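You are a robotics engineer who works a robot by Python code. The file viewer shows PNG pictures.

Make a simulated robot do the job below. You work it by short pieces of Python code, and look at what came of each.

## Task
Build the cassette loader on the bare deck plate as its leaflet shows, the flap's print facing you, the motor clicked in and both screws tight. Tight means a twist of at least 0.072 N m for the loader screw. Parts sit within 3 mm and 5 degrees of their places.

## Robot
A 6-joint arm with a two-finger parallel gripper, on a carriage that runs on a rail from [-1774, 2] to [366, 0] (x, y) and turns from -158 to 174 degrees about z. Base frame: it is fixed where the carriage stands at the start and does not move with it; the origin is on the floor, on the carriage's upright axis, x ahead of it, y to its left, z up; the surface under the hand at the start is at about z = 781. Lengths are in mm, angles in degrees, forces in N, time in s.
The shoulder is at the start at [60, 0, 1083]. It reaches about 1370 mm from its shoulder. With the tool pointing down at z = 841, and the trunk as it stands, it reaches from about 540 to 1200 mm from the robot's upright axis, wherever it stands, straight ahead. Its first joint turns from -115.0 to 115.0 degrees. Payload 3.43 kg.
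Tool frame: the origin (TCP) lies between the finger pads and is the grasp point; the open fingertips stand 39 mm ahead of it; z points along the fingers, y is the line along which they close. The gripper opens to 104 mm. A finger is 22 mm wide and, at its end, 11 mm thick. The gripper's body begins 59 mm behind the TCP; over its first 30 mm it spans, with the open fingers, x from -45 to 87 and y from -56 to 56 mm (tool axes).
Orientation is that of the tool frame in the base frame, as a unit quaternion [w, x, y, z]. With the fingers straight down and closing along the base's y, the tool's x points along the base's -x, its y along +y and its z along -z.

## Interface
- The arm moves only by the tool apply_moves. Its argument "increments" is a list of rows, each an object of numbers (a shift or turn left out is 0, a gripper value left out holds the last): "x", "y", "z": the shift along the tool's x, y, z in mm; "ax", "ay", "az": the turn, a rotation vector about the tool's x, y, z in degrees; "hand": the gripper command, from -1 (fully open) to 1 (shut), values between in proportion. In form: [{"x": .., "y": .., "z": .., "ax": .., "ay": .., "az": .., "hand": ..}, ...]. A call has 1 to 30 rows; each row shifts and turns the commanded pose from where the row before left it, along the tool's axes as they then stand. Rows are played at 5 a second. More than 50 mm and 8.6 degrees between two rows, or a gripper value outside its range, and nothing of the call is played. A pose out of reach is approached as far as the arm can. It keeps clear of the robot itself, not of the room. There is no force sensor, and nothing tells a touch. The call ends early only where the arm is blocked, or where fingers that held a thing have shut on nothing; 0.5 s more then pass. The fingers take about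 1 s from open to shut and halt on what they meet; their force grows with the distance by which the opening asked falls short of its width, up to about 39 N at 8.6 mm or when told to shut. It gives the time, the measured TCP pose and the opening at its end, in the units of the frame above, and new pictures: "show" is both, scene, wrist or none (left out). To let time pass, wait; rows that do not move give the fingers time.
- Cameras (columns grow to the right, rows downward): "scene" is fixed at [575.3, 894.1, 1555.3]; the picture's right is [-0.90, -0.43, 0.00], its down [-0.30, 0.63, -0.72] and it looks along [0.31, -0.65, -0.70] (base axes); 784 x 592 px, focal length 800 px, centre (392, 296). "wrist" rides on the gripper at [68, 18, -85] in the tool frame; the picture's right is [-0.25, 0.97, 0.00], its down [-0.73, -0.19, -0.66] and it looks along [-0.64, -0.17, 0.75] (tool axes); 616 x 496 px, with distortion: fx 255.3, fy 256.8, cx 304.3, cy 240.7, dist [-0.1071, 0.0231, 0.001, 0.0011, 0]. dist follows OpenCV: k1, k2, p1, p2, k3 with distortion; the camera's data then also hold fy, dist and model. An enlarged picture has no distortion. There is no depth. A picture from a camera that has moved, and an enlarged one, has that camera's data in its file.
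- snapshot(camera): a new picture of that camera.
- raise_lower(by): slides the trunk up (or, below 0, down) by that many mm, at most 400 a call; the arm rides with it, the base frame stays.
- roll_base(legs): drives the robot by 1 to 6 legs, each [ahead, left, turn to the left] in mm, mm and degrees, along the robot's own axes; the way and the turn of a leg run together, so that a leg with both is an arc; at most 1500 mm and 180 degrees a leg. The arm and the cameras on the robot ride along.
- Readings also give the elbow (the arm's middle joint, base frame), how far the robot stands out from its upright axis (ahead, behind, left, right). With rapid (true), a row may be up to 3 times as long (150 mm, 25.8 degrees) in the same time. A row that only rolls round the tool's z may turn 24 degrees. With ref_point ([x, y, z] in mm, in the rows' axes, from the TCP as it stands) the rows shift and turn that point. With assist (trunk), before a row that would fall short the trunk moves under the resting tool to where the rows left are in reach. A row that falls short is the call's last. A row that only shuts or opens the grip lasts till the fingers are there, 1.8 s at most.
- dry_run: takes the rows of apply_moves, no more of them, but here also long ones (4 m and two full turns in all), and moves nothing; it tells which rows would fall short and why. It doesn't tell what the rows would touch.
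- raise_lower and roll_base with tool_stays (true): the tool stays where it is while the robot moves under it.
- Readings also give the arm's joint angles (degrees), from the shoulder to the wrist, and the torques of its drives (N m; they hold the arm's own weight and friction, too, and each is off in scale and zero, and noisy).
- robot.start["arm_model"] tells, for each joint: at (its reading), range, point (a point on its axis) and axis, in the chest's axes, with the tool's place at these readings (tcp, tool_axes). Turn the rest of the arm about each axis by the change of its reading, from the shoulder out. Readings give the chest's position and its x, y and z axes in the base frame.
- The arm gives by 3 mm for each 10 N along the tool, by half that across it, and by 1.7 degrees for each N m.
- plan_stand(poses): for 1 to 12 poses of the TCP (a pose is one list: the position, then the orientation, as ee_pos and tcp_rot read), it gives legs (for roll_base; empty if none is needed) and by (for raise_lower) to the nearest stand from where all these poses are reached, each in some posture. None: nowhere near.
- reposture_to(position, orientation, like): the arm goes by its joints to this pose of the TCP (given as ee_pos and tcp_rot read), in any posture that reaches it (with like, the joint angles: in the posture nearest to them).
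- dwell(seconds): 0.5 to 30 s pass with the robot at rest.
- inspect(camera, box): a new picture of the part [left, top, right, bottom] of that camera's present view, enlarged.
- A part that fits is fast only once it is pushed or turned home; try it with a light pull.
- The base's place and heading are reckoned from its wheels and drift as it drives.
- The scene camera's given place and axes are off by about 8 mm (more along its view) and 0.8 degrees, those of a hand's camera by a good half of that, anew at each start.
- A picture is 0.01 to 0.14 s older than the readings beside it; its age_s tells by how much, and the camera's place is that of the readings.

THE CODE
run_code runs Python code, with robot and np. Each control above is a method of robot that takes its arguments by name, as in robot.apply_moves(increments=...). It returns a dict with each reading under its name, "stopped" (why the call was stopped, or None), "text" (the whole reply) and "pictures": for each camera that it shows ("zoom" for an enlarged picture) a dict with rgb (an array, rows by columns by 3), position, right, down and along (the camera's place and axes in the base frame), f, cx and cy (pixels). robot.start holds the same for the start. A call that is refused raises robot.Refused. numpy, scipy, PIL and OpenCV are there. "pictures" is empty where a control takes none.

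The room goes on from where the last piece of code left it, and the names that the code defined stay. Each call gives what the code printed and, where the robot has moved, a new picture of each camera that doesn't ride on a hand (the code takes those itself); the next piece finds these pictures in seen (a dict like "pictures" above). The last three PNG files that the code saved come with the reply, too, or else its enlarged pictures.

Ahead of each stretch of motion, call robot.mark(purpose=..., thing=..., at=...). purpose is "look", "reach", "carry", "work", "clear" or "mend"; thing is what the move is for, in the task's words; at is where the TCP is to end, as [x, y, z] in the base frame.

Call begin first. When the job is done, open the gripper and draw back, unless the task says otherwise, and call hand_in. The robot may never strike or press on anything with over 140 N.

Request:
begin()

```text
The code runs in /workdir/runs/start0.
t: 0.0
ee_pos: [679.8, 209.3, 1089.0]
tcp_rot: [0.0, 0.0, 1.0, 0.0]
finger_gap: 104.1
joint angles: [-18.6, 28.4, 0.0, 119.4, 0.0, 32.2, 18.6]
joint torques: [-0.73, -47.84, -0.42, -9.58, 0.14, 0.43, -0.16]
elbow: [409.9, 117.6, 1668.8]
trunk travel left (down, up): [-698.0, 292.0]
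robot x, y, heading: [0.3, 0.6, 0.4]
stands out: [749.0, 2005.0, 397.0, 247.0]
chest position: [0.1, -0.2, 1082.4]
chest axes: [[1.0, 0.0, 0.0], [0.0, 1.0, 0.0], [0.0, 0.0, 1.0]]
at 0 s; pictures: scene
```

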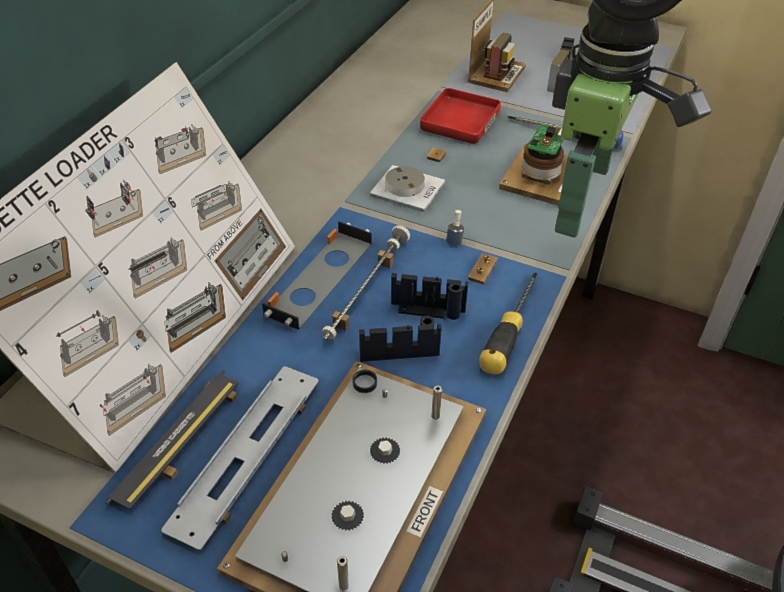

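```python
print(robot.start.keys())
print(robot.start['text'])
print(robot.start['arm_model'])
from PIL import Image
def insp(cam, box, name):
    r = robot.inspect(camera=cam, box=box)
    p = r['pictures']['zoom']
    Image.fromarray(p['rgb']).save(name)
    return p
p=insp('scene',[0,50,300,280],'a.png')
print({k:v for k,v in p.items() if k!='rgb'}, p['rgb'].shape)
p=insp('scene',[0,250,300,480],'b.png')
r=robot.snapshot(camera='wrist')
Image.fromarray(r['pictures']['wrist']['rgb']).save('c.png')
print({k:v for k,v in r['pictures']['wrist'].items() if k!='rgb'})
```

```text
dict_keys(['stopped', 'text', 't', 'ee_pos', 'tcp_rot', 'finger_gap', 'joint angles', 'joint torques', 'elbow', 'trunk travel left (down, up)', 'robot x, y, heading', 'stands out', 'chest position', 'chest axes', 'pictures', 'arm_model'])
t: 0.0
ee_pos: [679.8, 209.3, 1089.0]
tcp_rot: [0.0, 0.0, 1.0, 0.0]
finger_gap: 104.1
joint angles: [-18.6, 28.4, 0.0, 119.4, 0.0, 32.2, 18.6]
joint torques: [-0.73, -47.84, -0.42, -9.58, 0.14, 0.43, -0.16]
elbow: [409.9, 117.6, 1668.8]
trunk travel left (down, up): [-698.0, 292.0]
robot x, y, heading: [0.3, 0.6, 0.4]
stands out: [749.0, 2005.0, 397.0, 247.0]
chest position: [0.1, -0.2, 1082.4]
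chest axes: [[1.0, 0.0, 0.0], [0.0, 1.0, 0.0], [0.0, 0.0, 1.0]]
{'at': [-18.58, 28.36, 0.0, 119.42, -0.03, 32.21, 18.61], 'range': [[-112.0, 112.0], [-18.0, 155.0], [0.0, 0.0], [2.0, 147.0], [-164.0, 164.0], [-115.0, 115.0], [-172.0, 172.0]], 'point': [[60.0, 0.0, -100.0], [60.0, 0.0, 0.0], [153.2, 31.3, 182.2], [409.3, 117.4, 585.2], [521.0, 154.9, 485.4], [679.1, 208.1, 220.8], [679.1, 208.0, 150.8]], 'axis': [[0.0, 0.0, -1.0], [-0.3186, 0.9479, 0.0], [0.0, 0.0, 0.0], [-0.3186, 0.9479, 0.0], [0.5054, 0.1699, -0.846], [-0.3191, 0.9477, -0.0003], [0.0002, -0.0003, -1.0]], 'slides': [False, False, False, False, False, False, False], 'tcp': [679.1, 208.0, 6.3], 'tool_axes': [[-1.0, 0.0, -0.0002], [0.0, 1.0, -0.0003], [0.0002, -0.0003, -1.0]]}
{'position': array([ 575.3,  894.1, 1555.3]), 'right': array([-0.9023, -0.4311,  0.    ]), 'down': array([-0.3005,  0.629 , -0.717 ]), 'along': array([ 0.3091, -0.6469, -0.6971]), 'f': 2060.1, 'cx': 1009.0, 'cy': 633.2, 'age_s': 0.03} (592, 784, 3)
{'position': array([ 609.2,  225.6, 1175.1]), 'right': array([2.533e-01, 9.674e-01, 3.000e-04]), 'down': array([ 0.7296, -0.1912,  0.6566]), 'along': array([ 0.6352, -0.1661, -0.7543]), 'f': 255.3, 'cx': 304.3, 'cy': 240.7, 'fy': 256.8, 'dist': array([-0.1071,  0.0231,  0.001 ,  0.0011,  0.    ]), 'model': 'radial', 'age_s': 0.053}
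at 0 s; pictures: a.png, b.png, c.png
```

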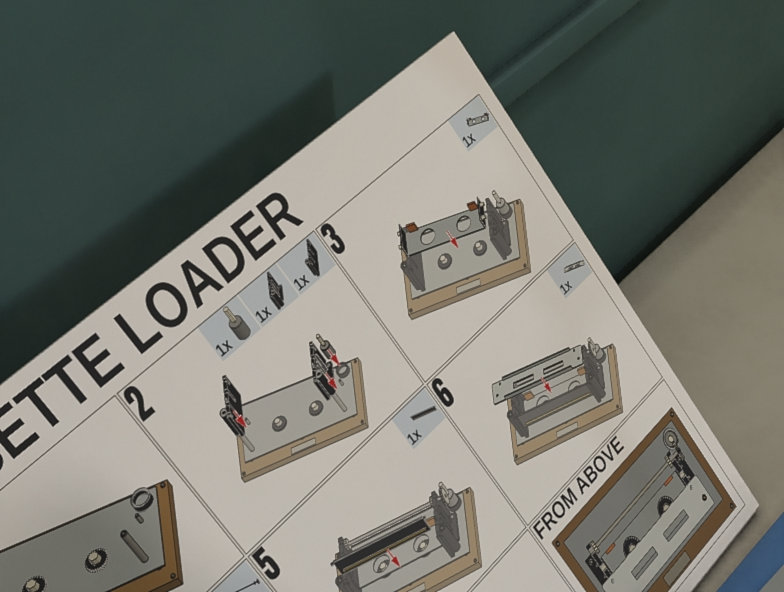

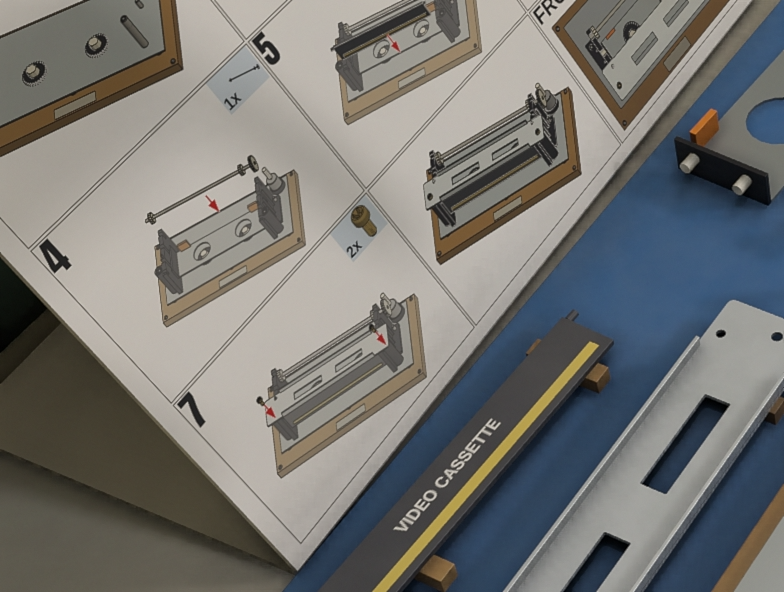

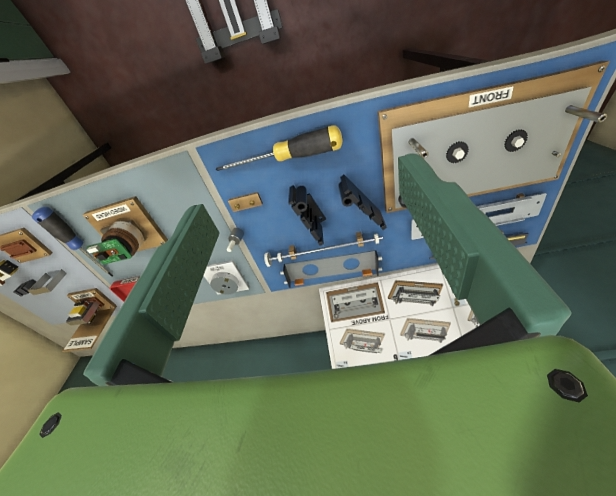

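```python
import cv2
def zoomc(cam,cx,cy,w,name,up=1.5):
    h=w*592/784 if cam=='scene' else w*496/616
    r = robot.inspect(camera=cam, box=[cx-w/2,cy-h/2,cx+w/2,cy+h/2])
    p = r['pictures']['zoom']
    if name:
        im=cv2.resize(p['rgb'],None,fx=up,fy=up,interpolation=cv2.INTER_CUBIC)
        Image.fromarray(im).save(name)
    return p
zoomc('scene',112,192,130,'a.png')
zoomc('scene',180,140,100,'b.png')
zoomc('scene',88,340,100,'c.png')
```

```text
at 0 s; pictures: a.png, b.png, c.png
```

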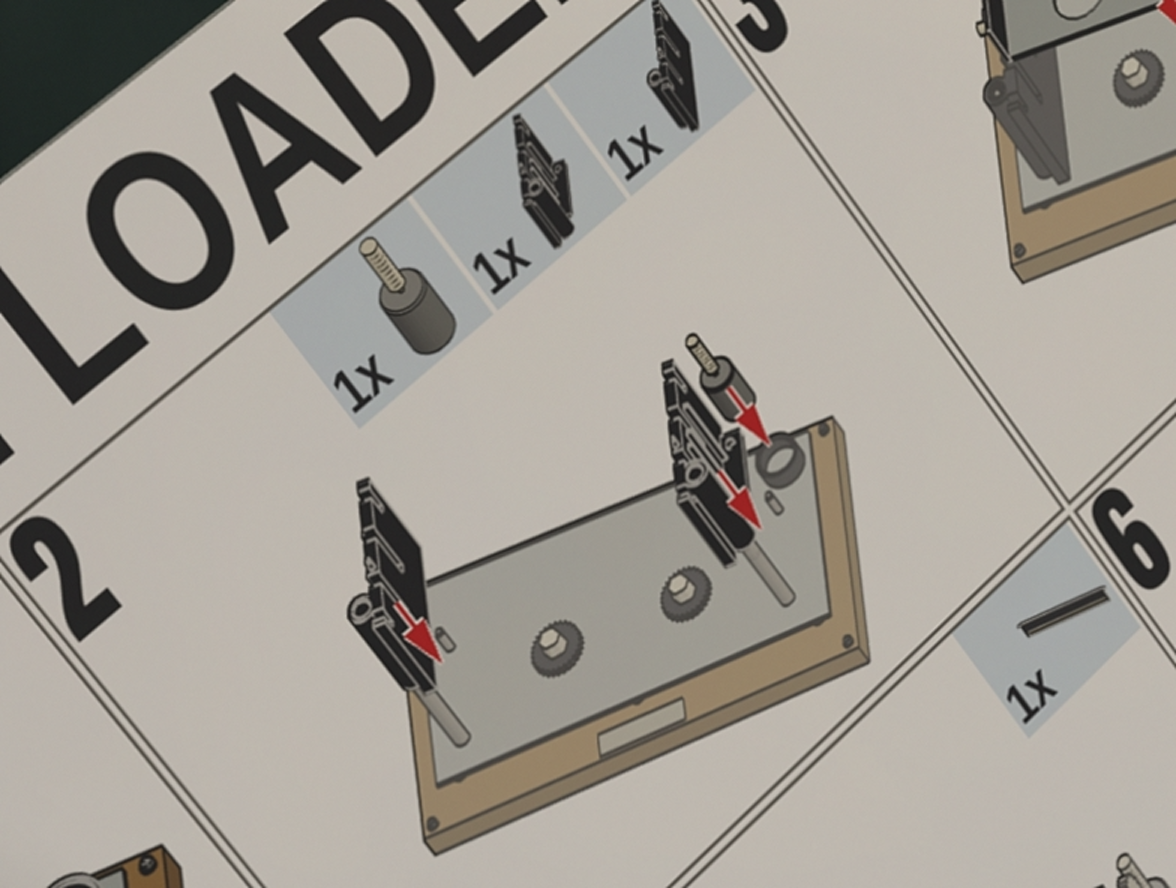

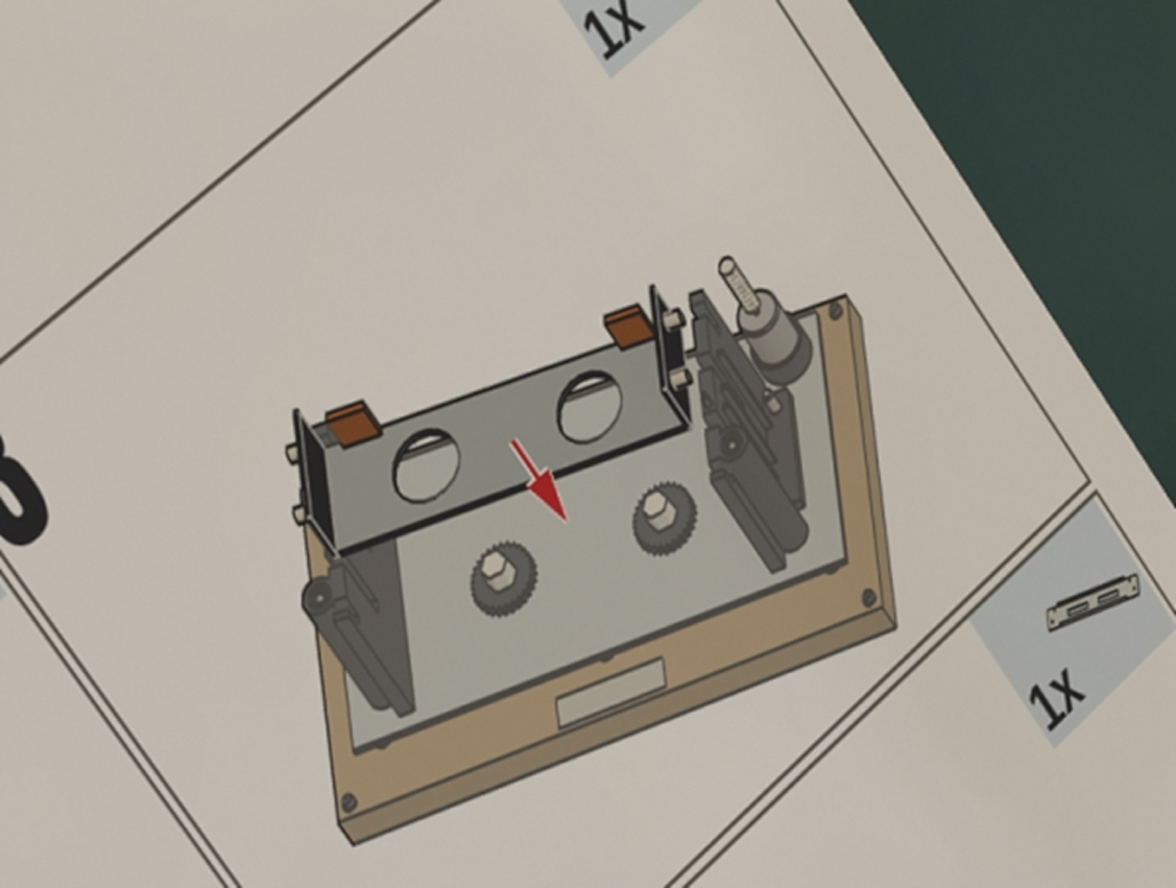

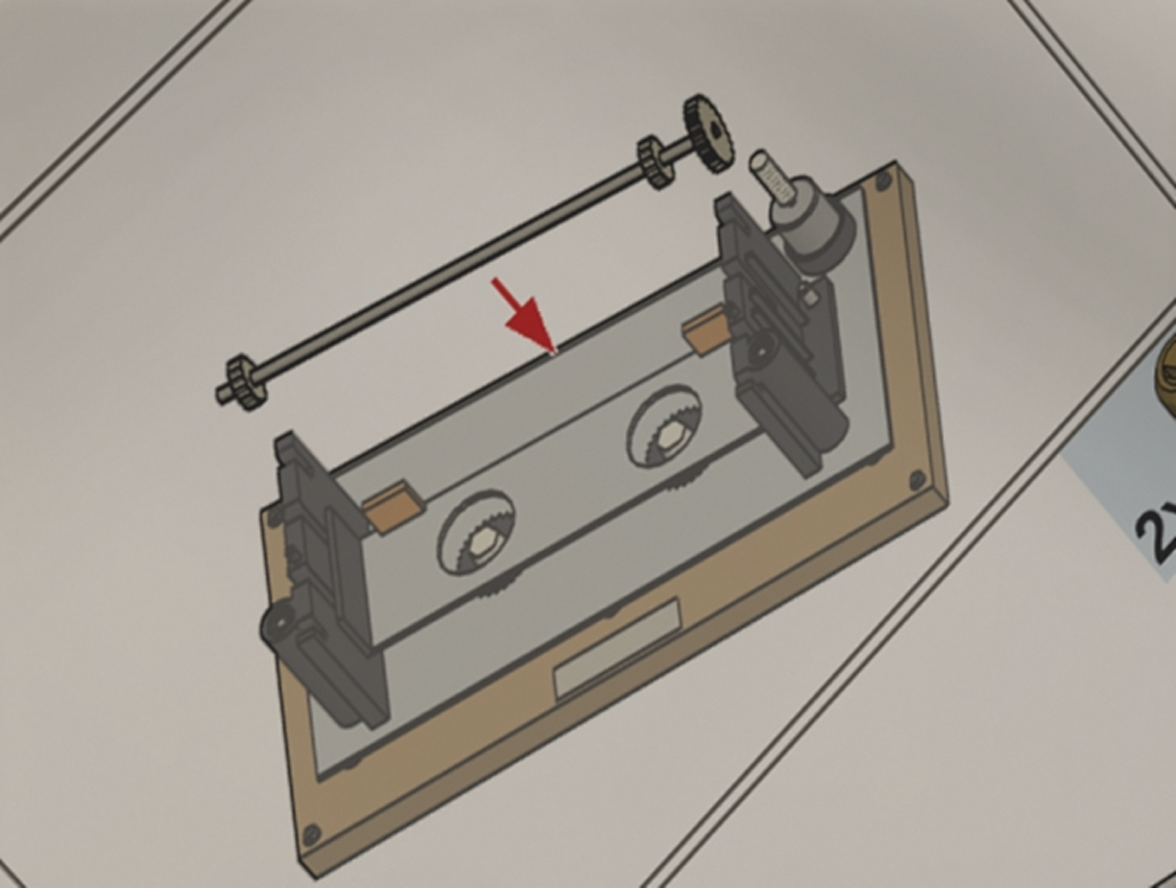

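```python
zoomc('scene',158,265,100,'a.png')
zoomc('scene',216,203,100,'b.png')
zoomc('scene',135,395,110,'c.png')
```

```text
at 0 s; pictures: a.png, b.png, c.png
```

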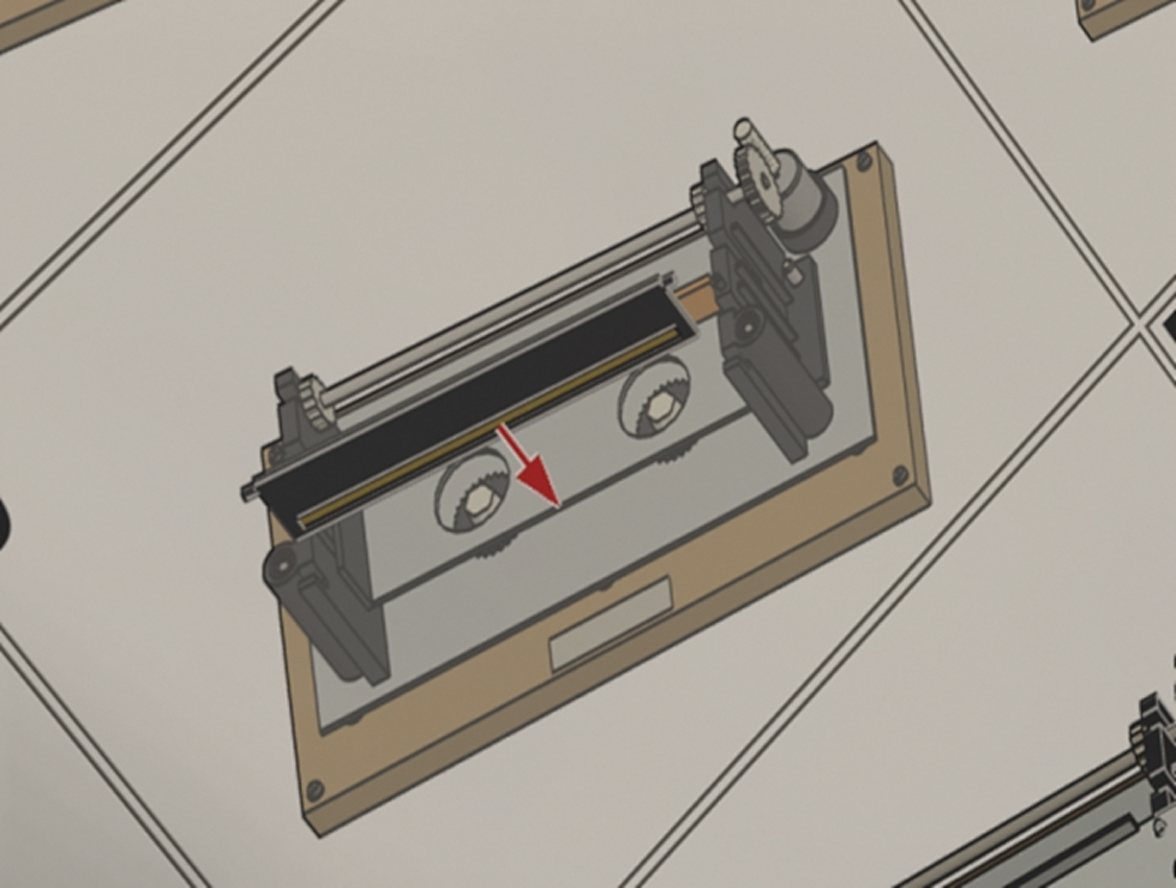

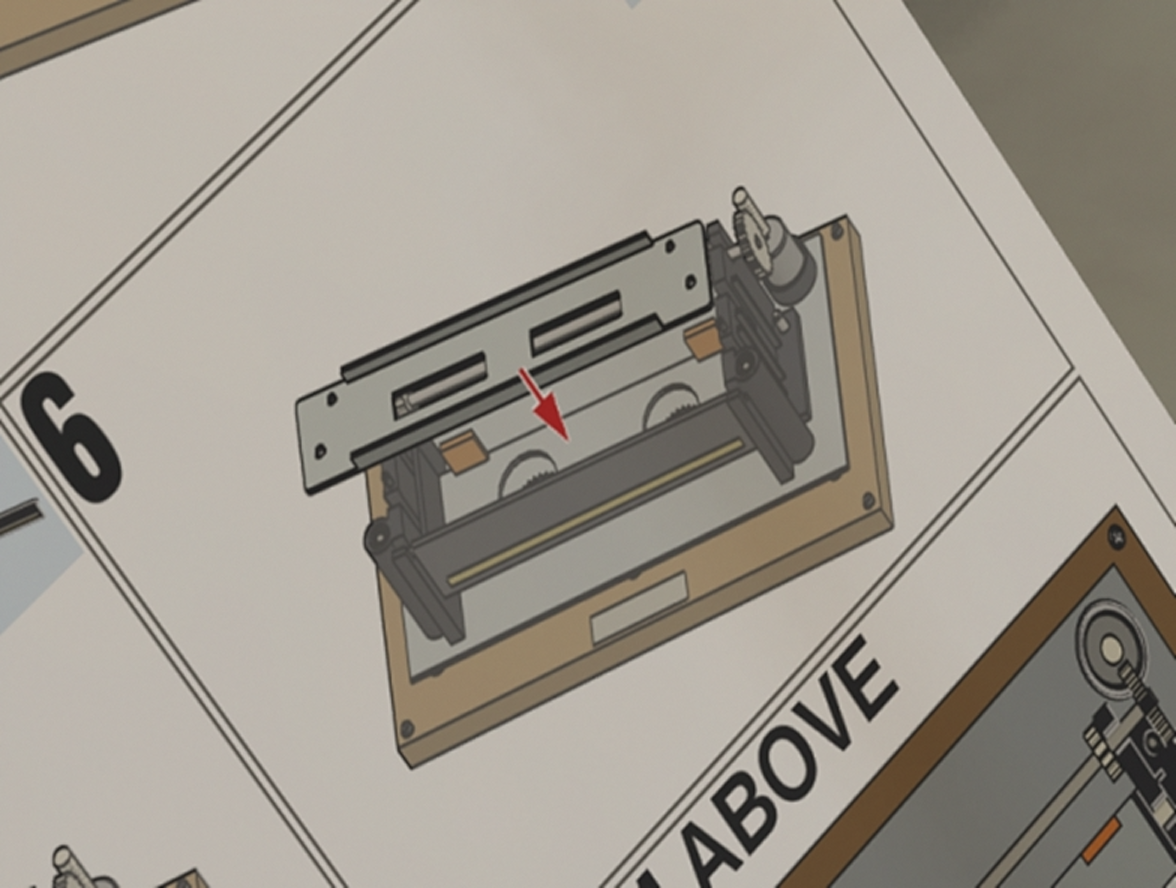

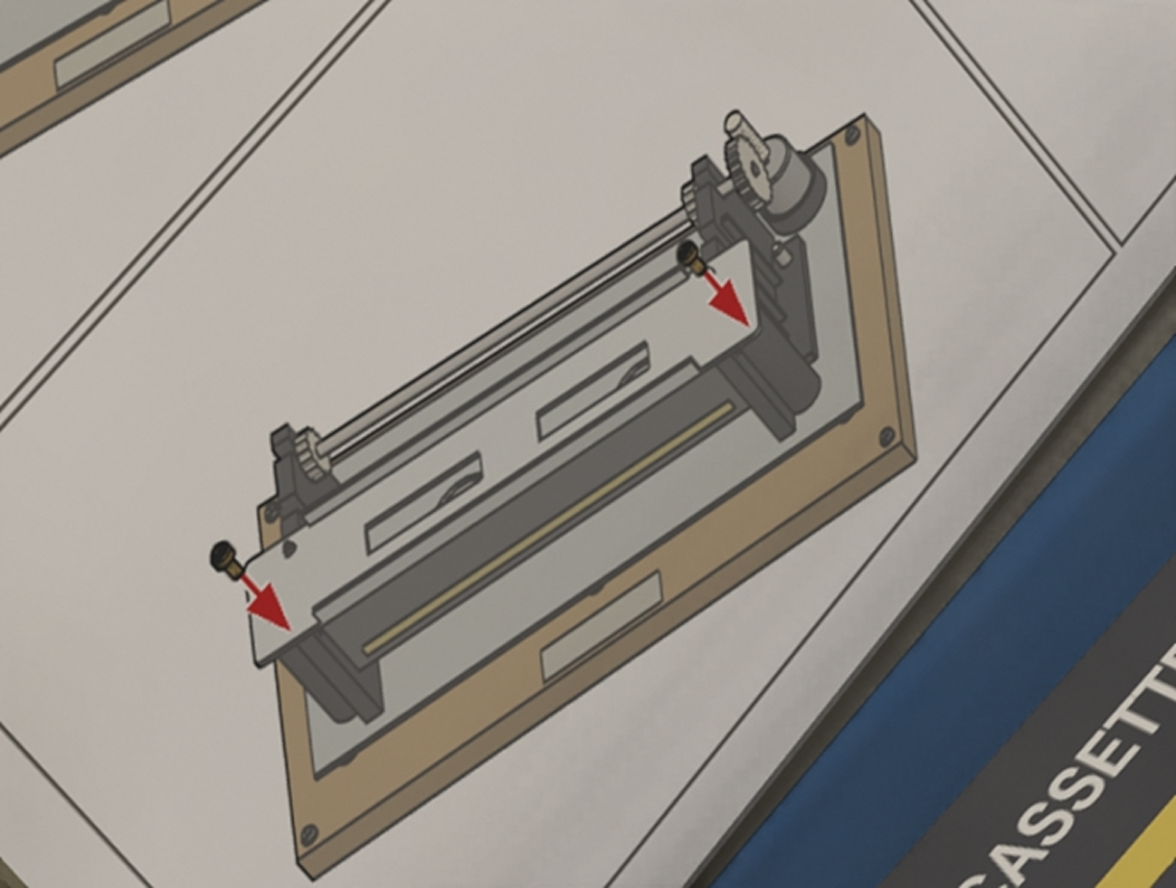

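```python
zoomc('scene',195,317,100,'a.png')
zoomc('scene',250,255,125,'b.png')
zoomc('scene',55,265,110,'c.png')
```

```text
at 0 s; pictures: a.png, b.png, c.png
```

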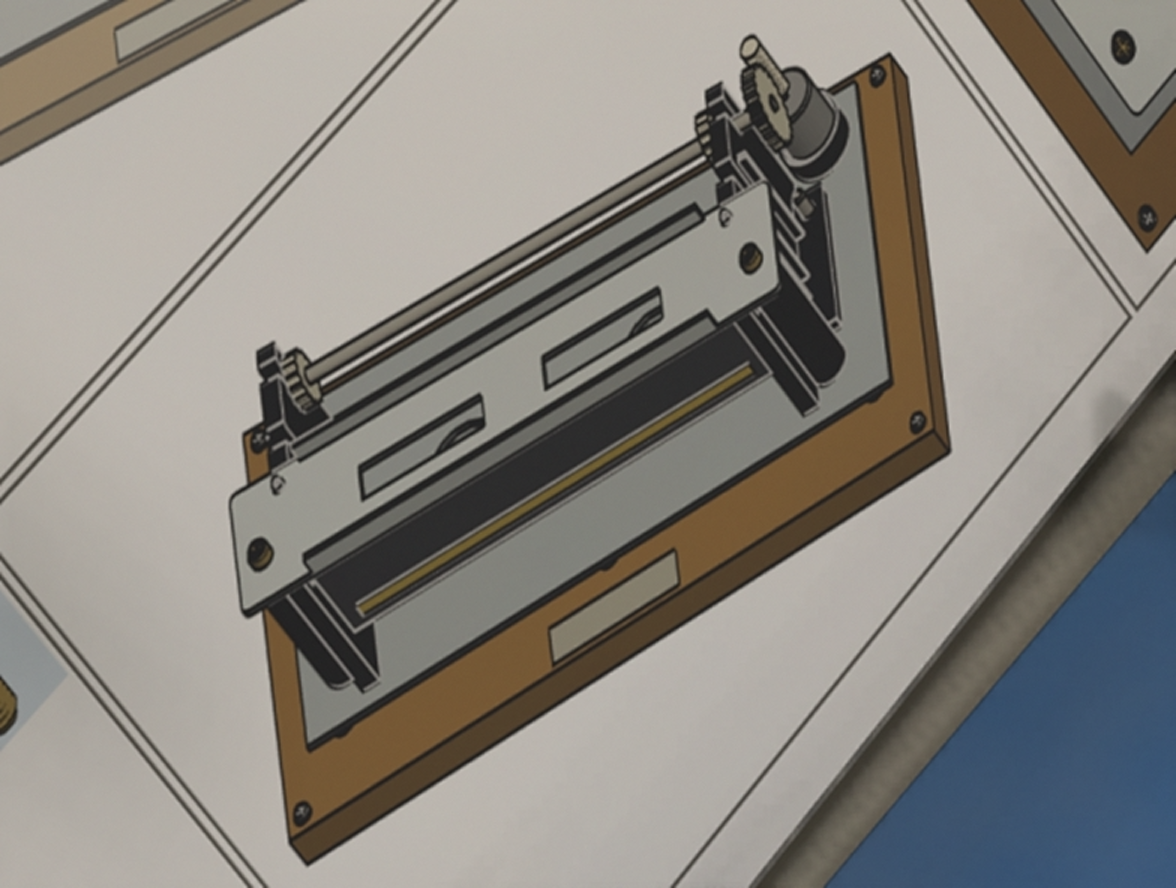

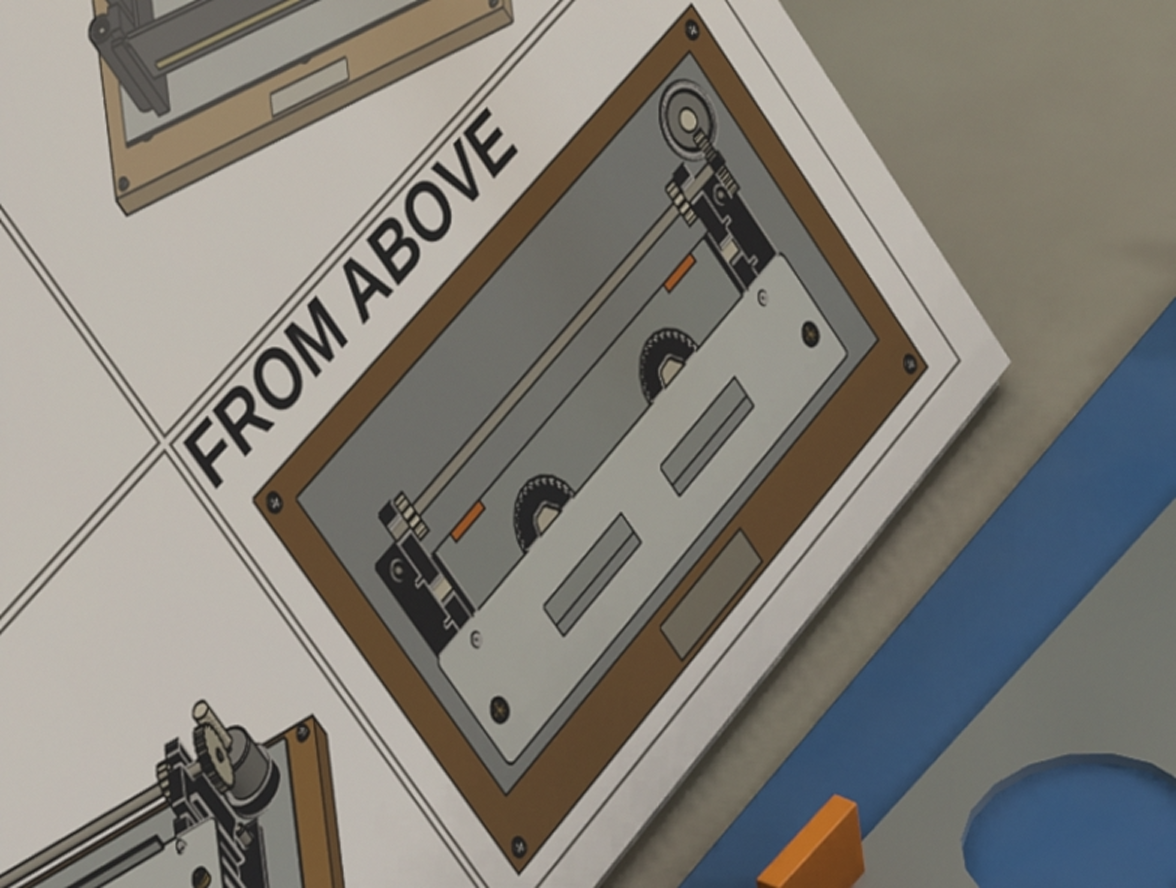

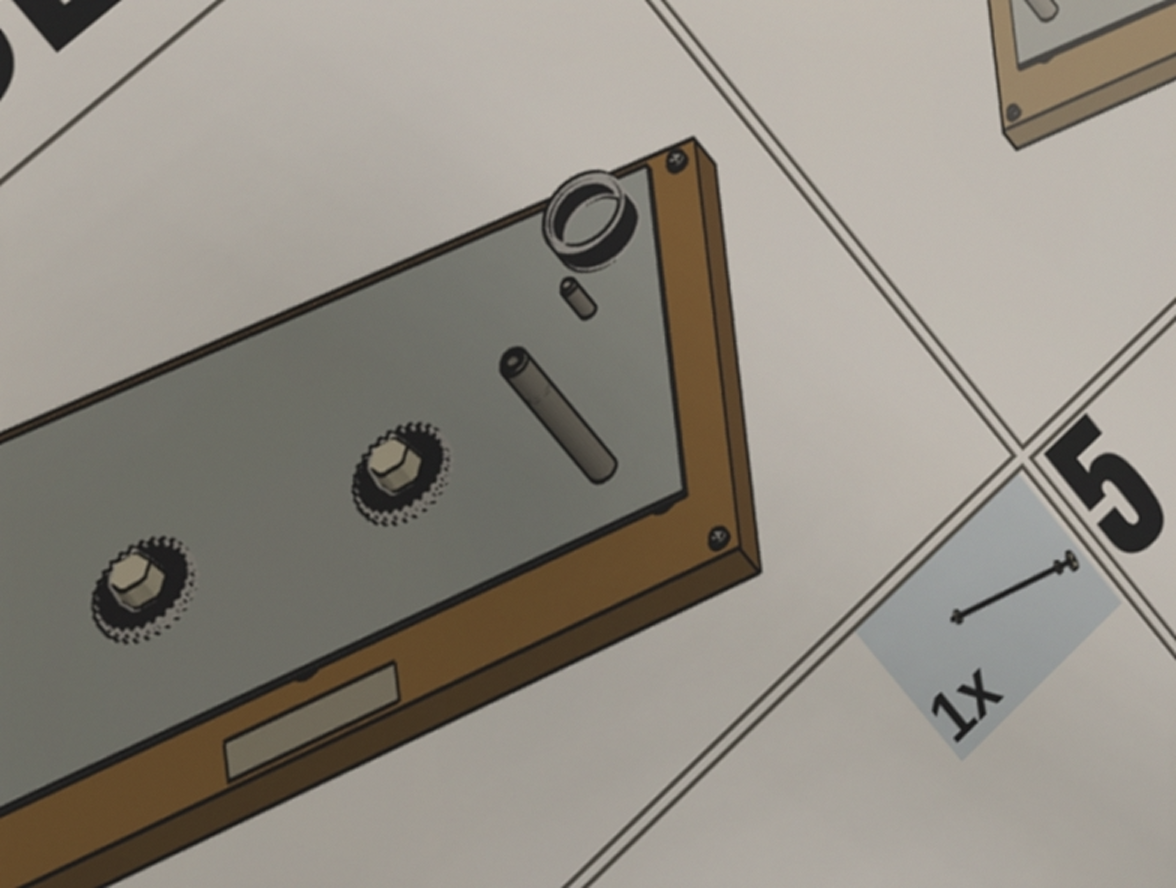

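```python
zoomc('scene',415,315,140,'a.png')
zoomc('scene',480,250,130,'b.png')
zoomc('scene',335,280,180,'c.png')
```

```text
at 0 s; pictures: a.png, b.png, c.png
```

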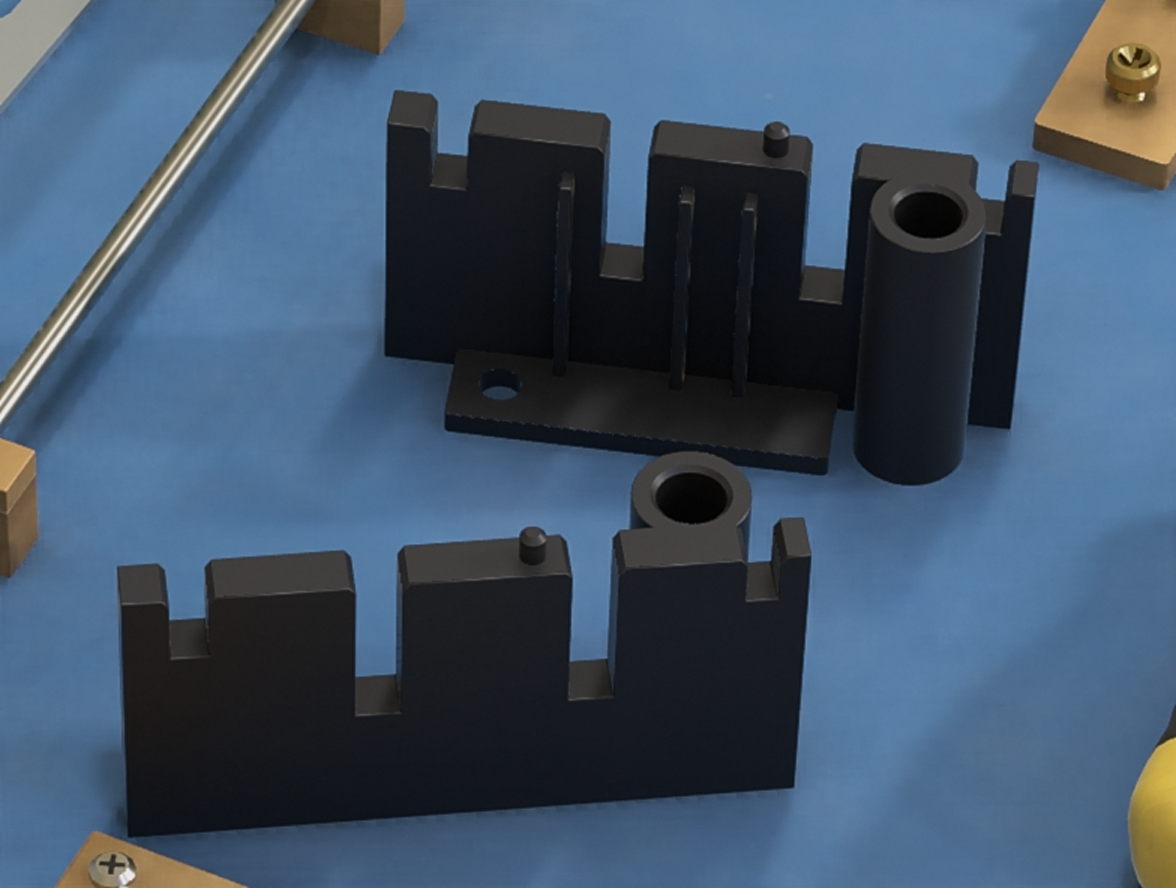

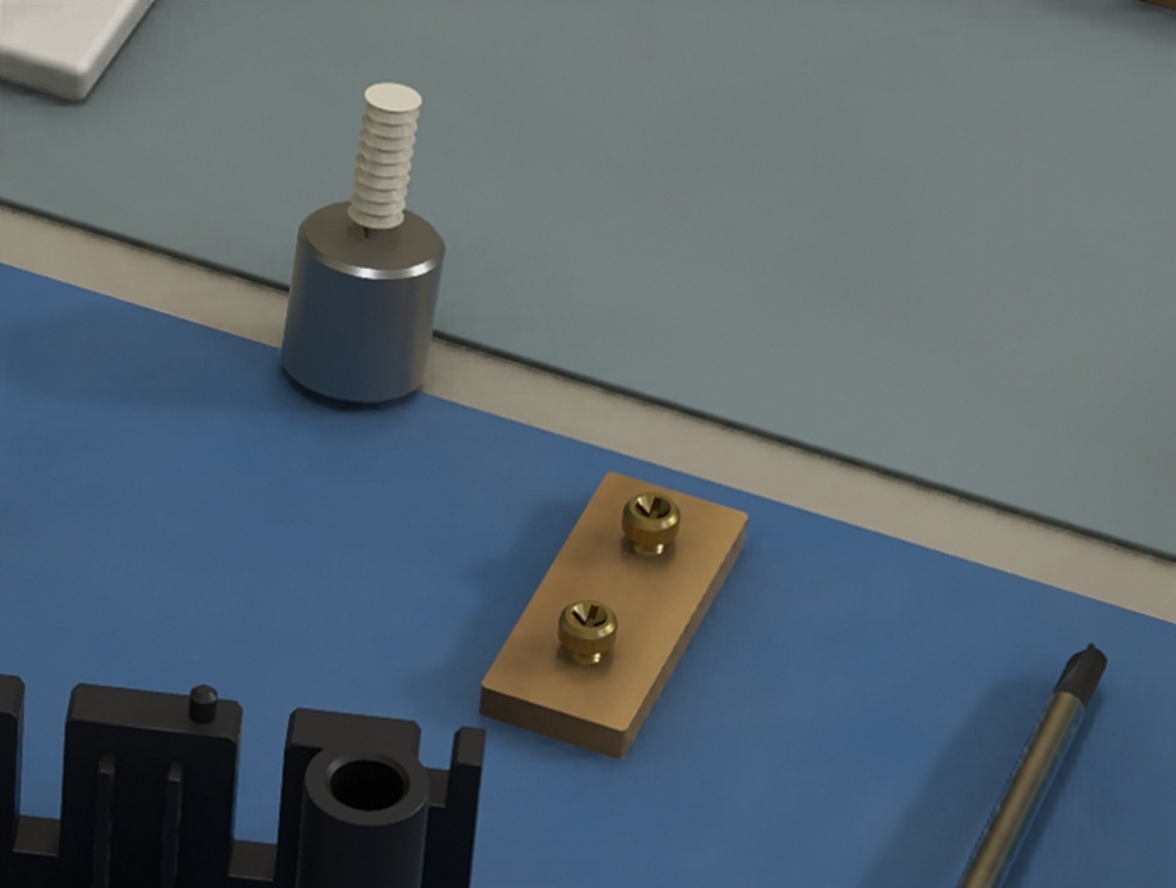

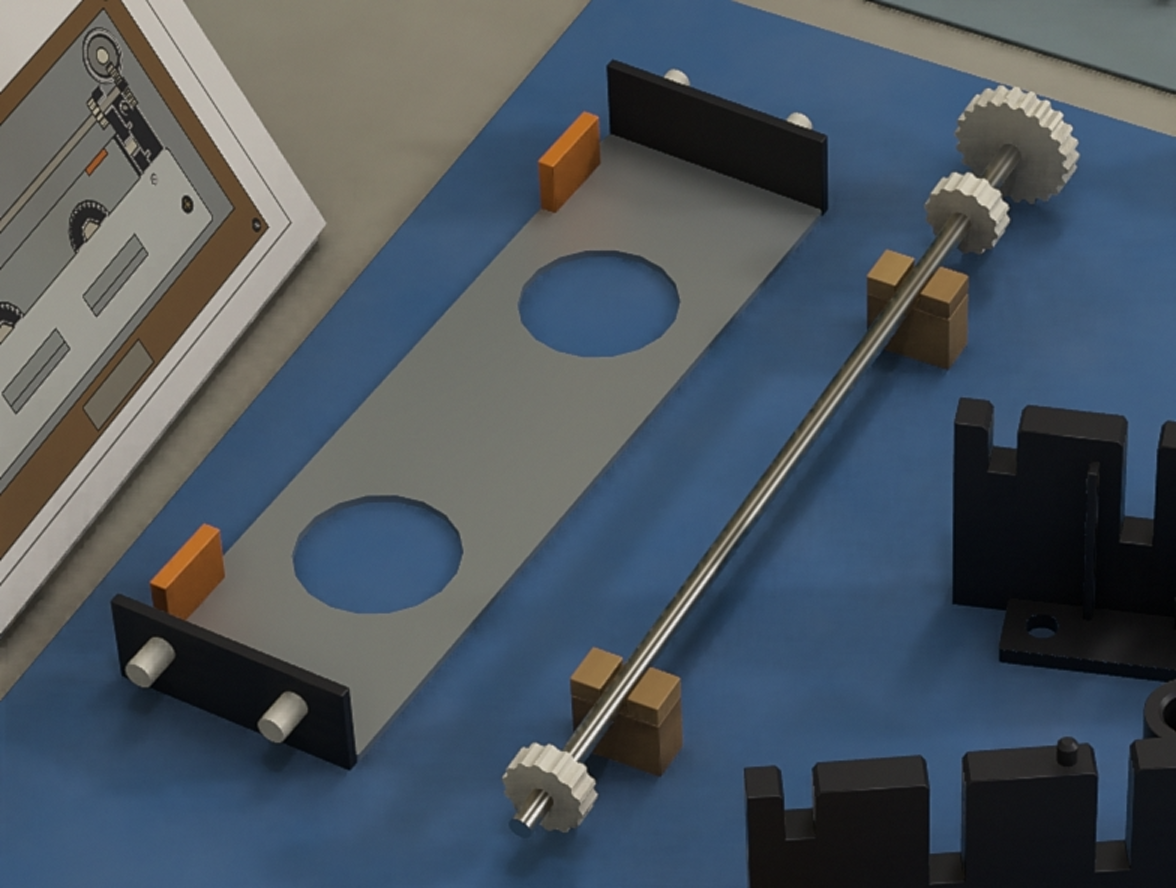

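```python
zoomc('scene',410,410,150,'a.png')
zoomc('scene',300,535,150,'b.png')
zoomc('scene',215,455,260,'c.png')
```

```text
at 0 s; pictures: a.png, b.png, c.png
```

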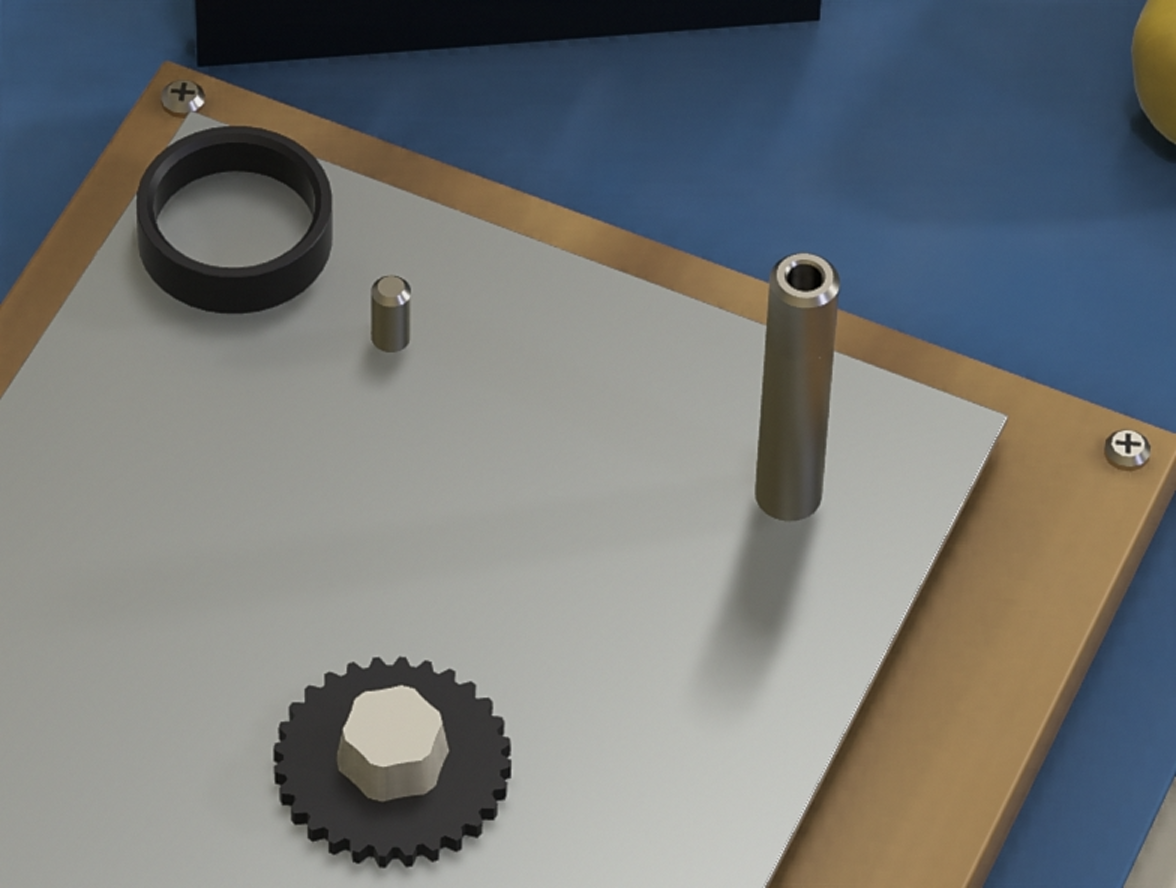

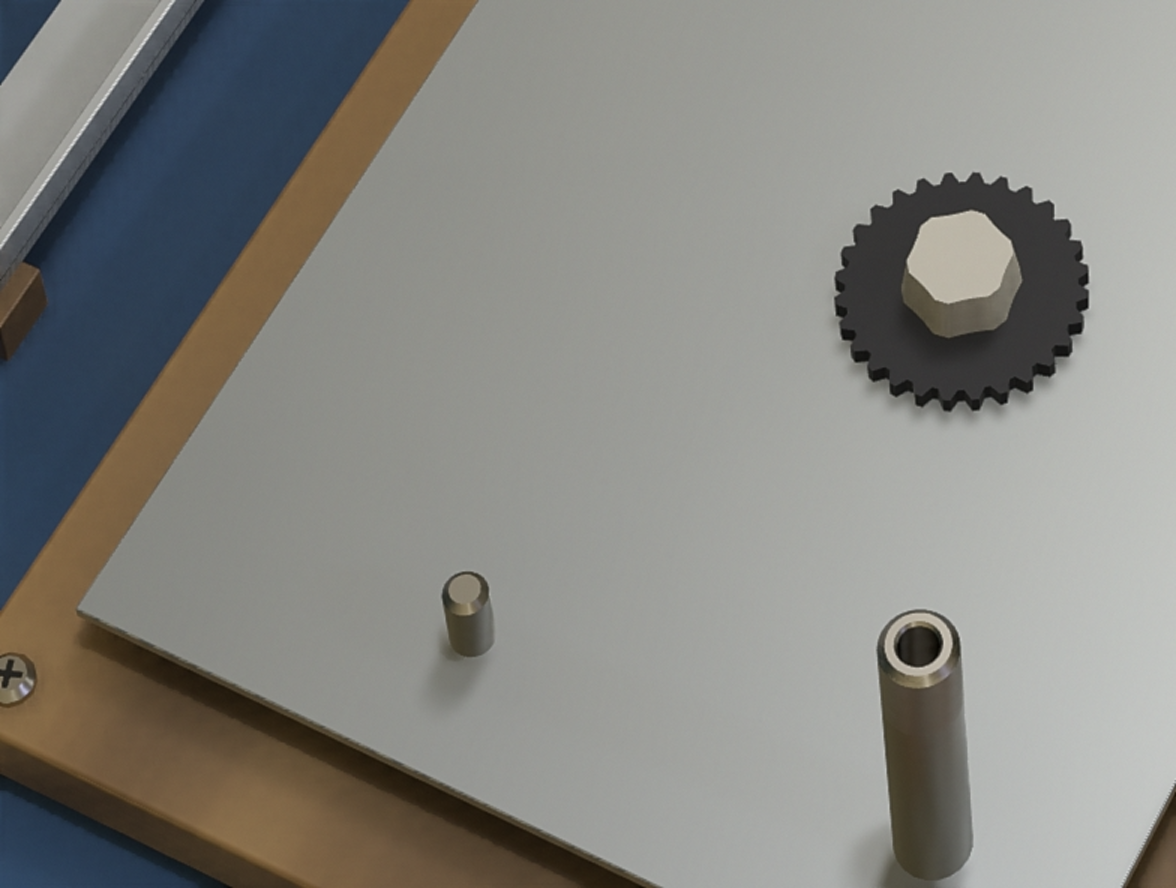

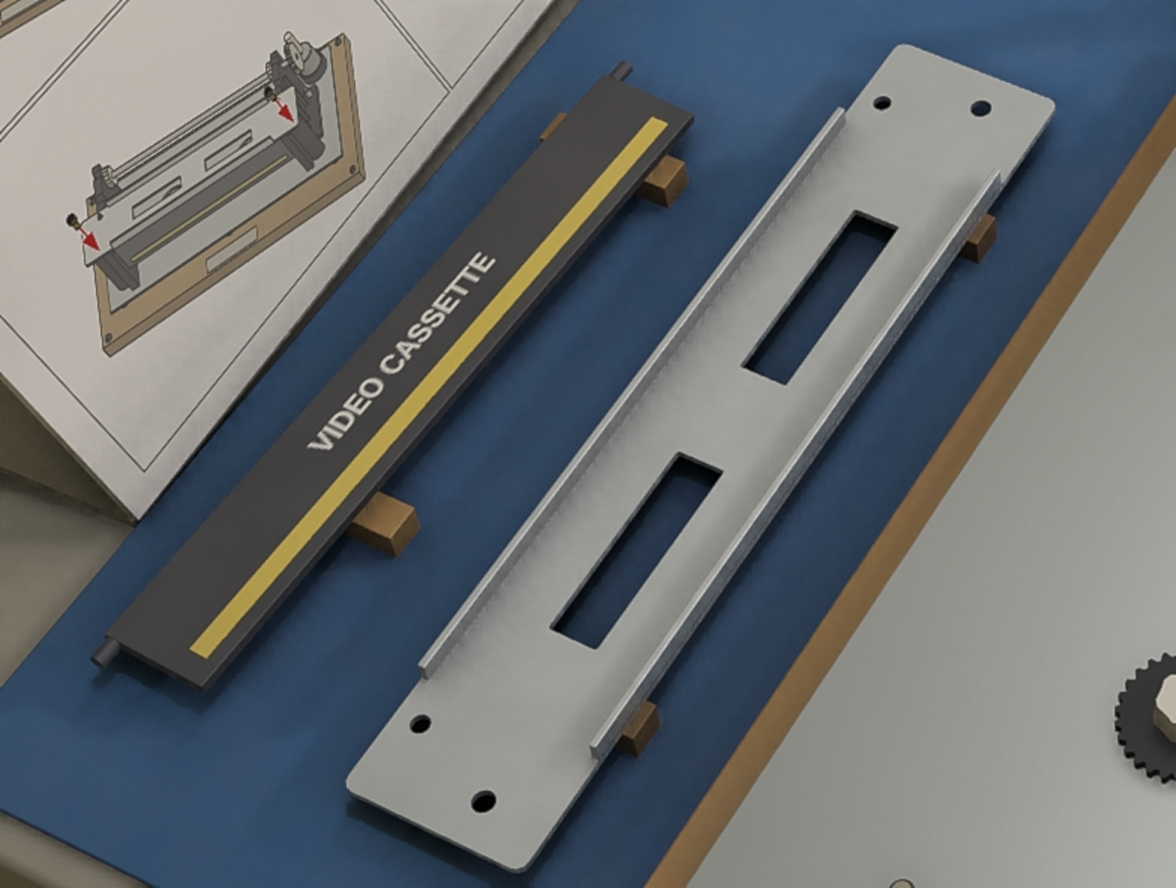

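```python
zoomc('wrist',335,210,130,'a.png')
zoomc('wrist',260,190,130,'b.png')
zoomc('wrist',490,150,240,'c.png')
```

```text
at 0 s; pictures: a.png, b.png, c.png
```

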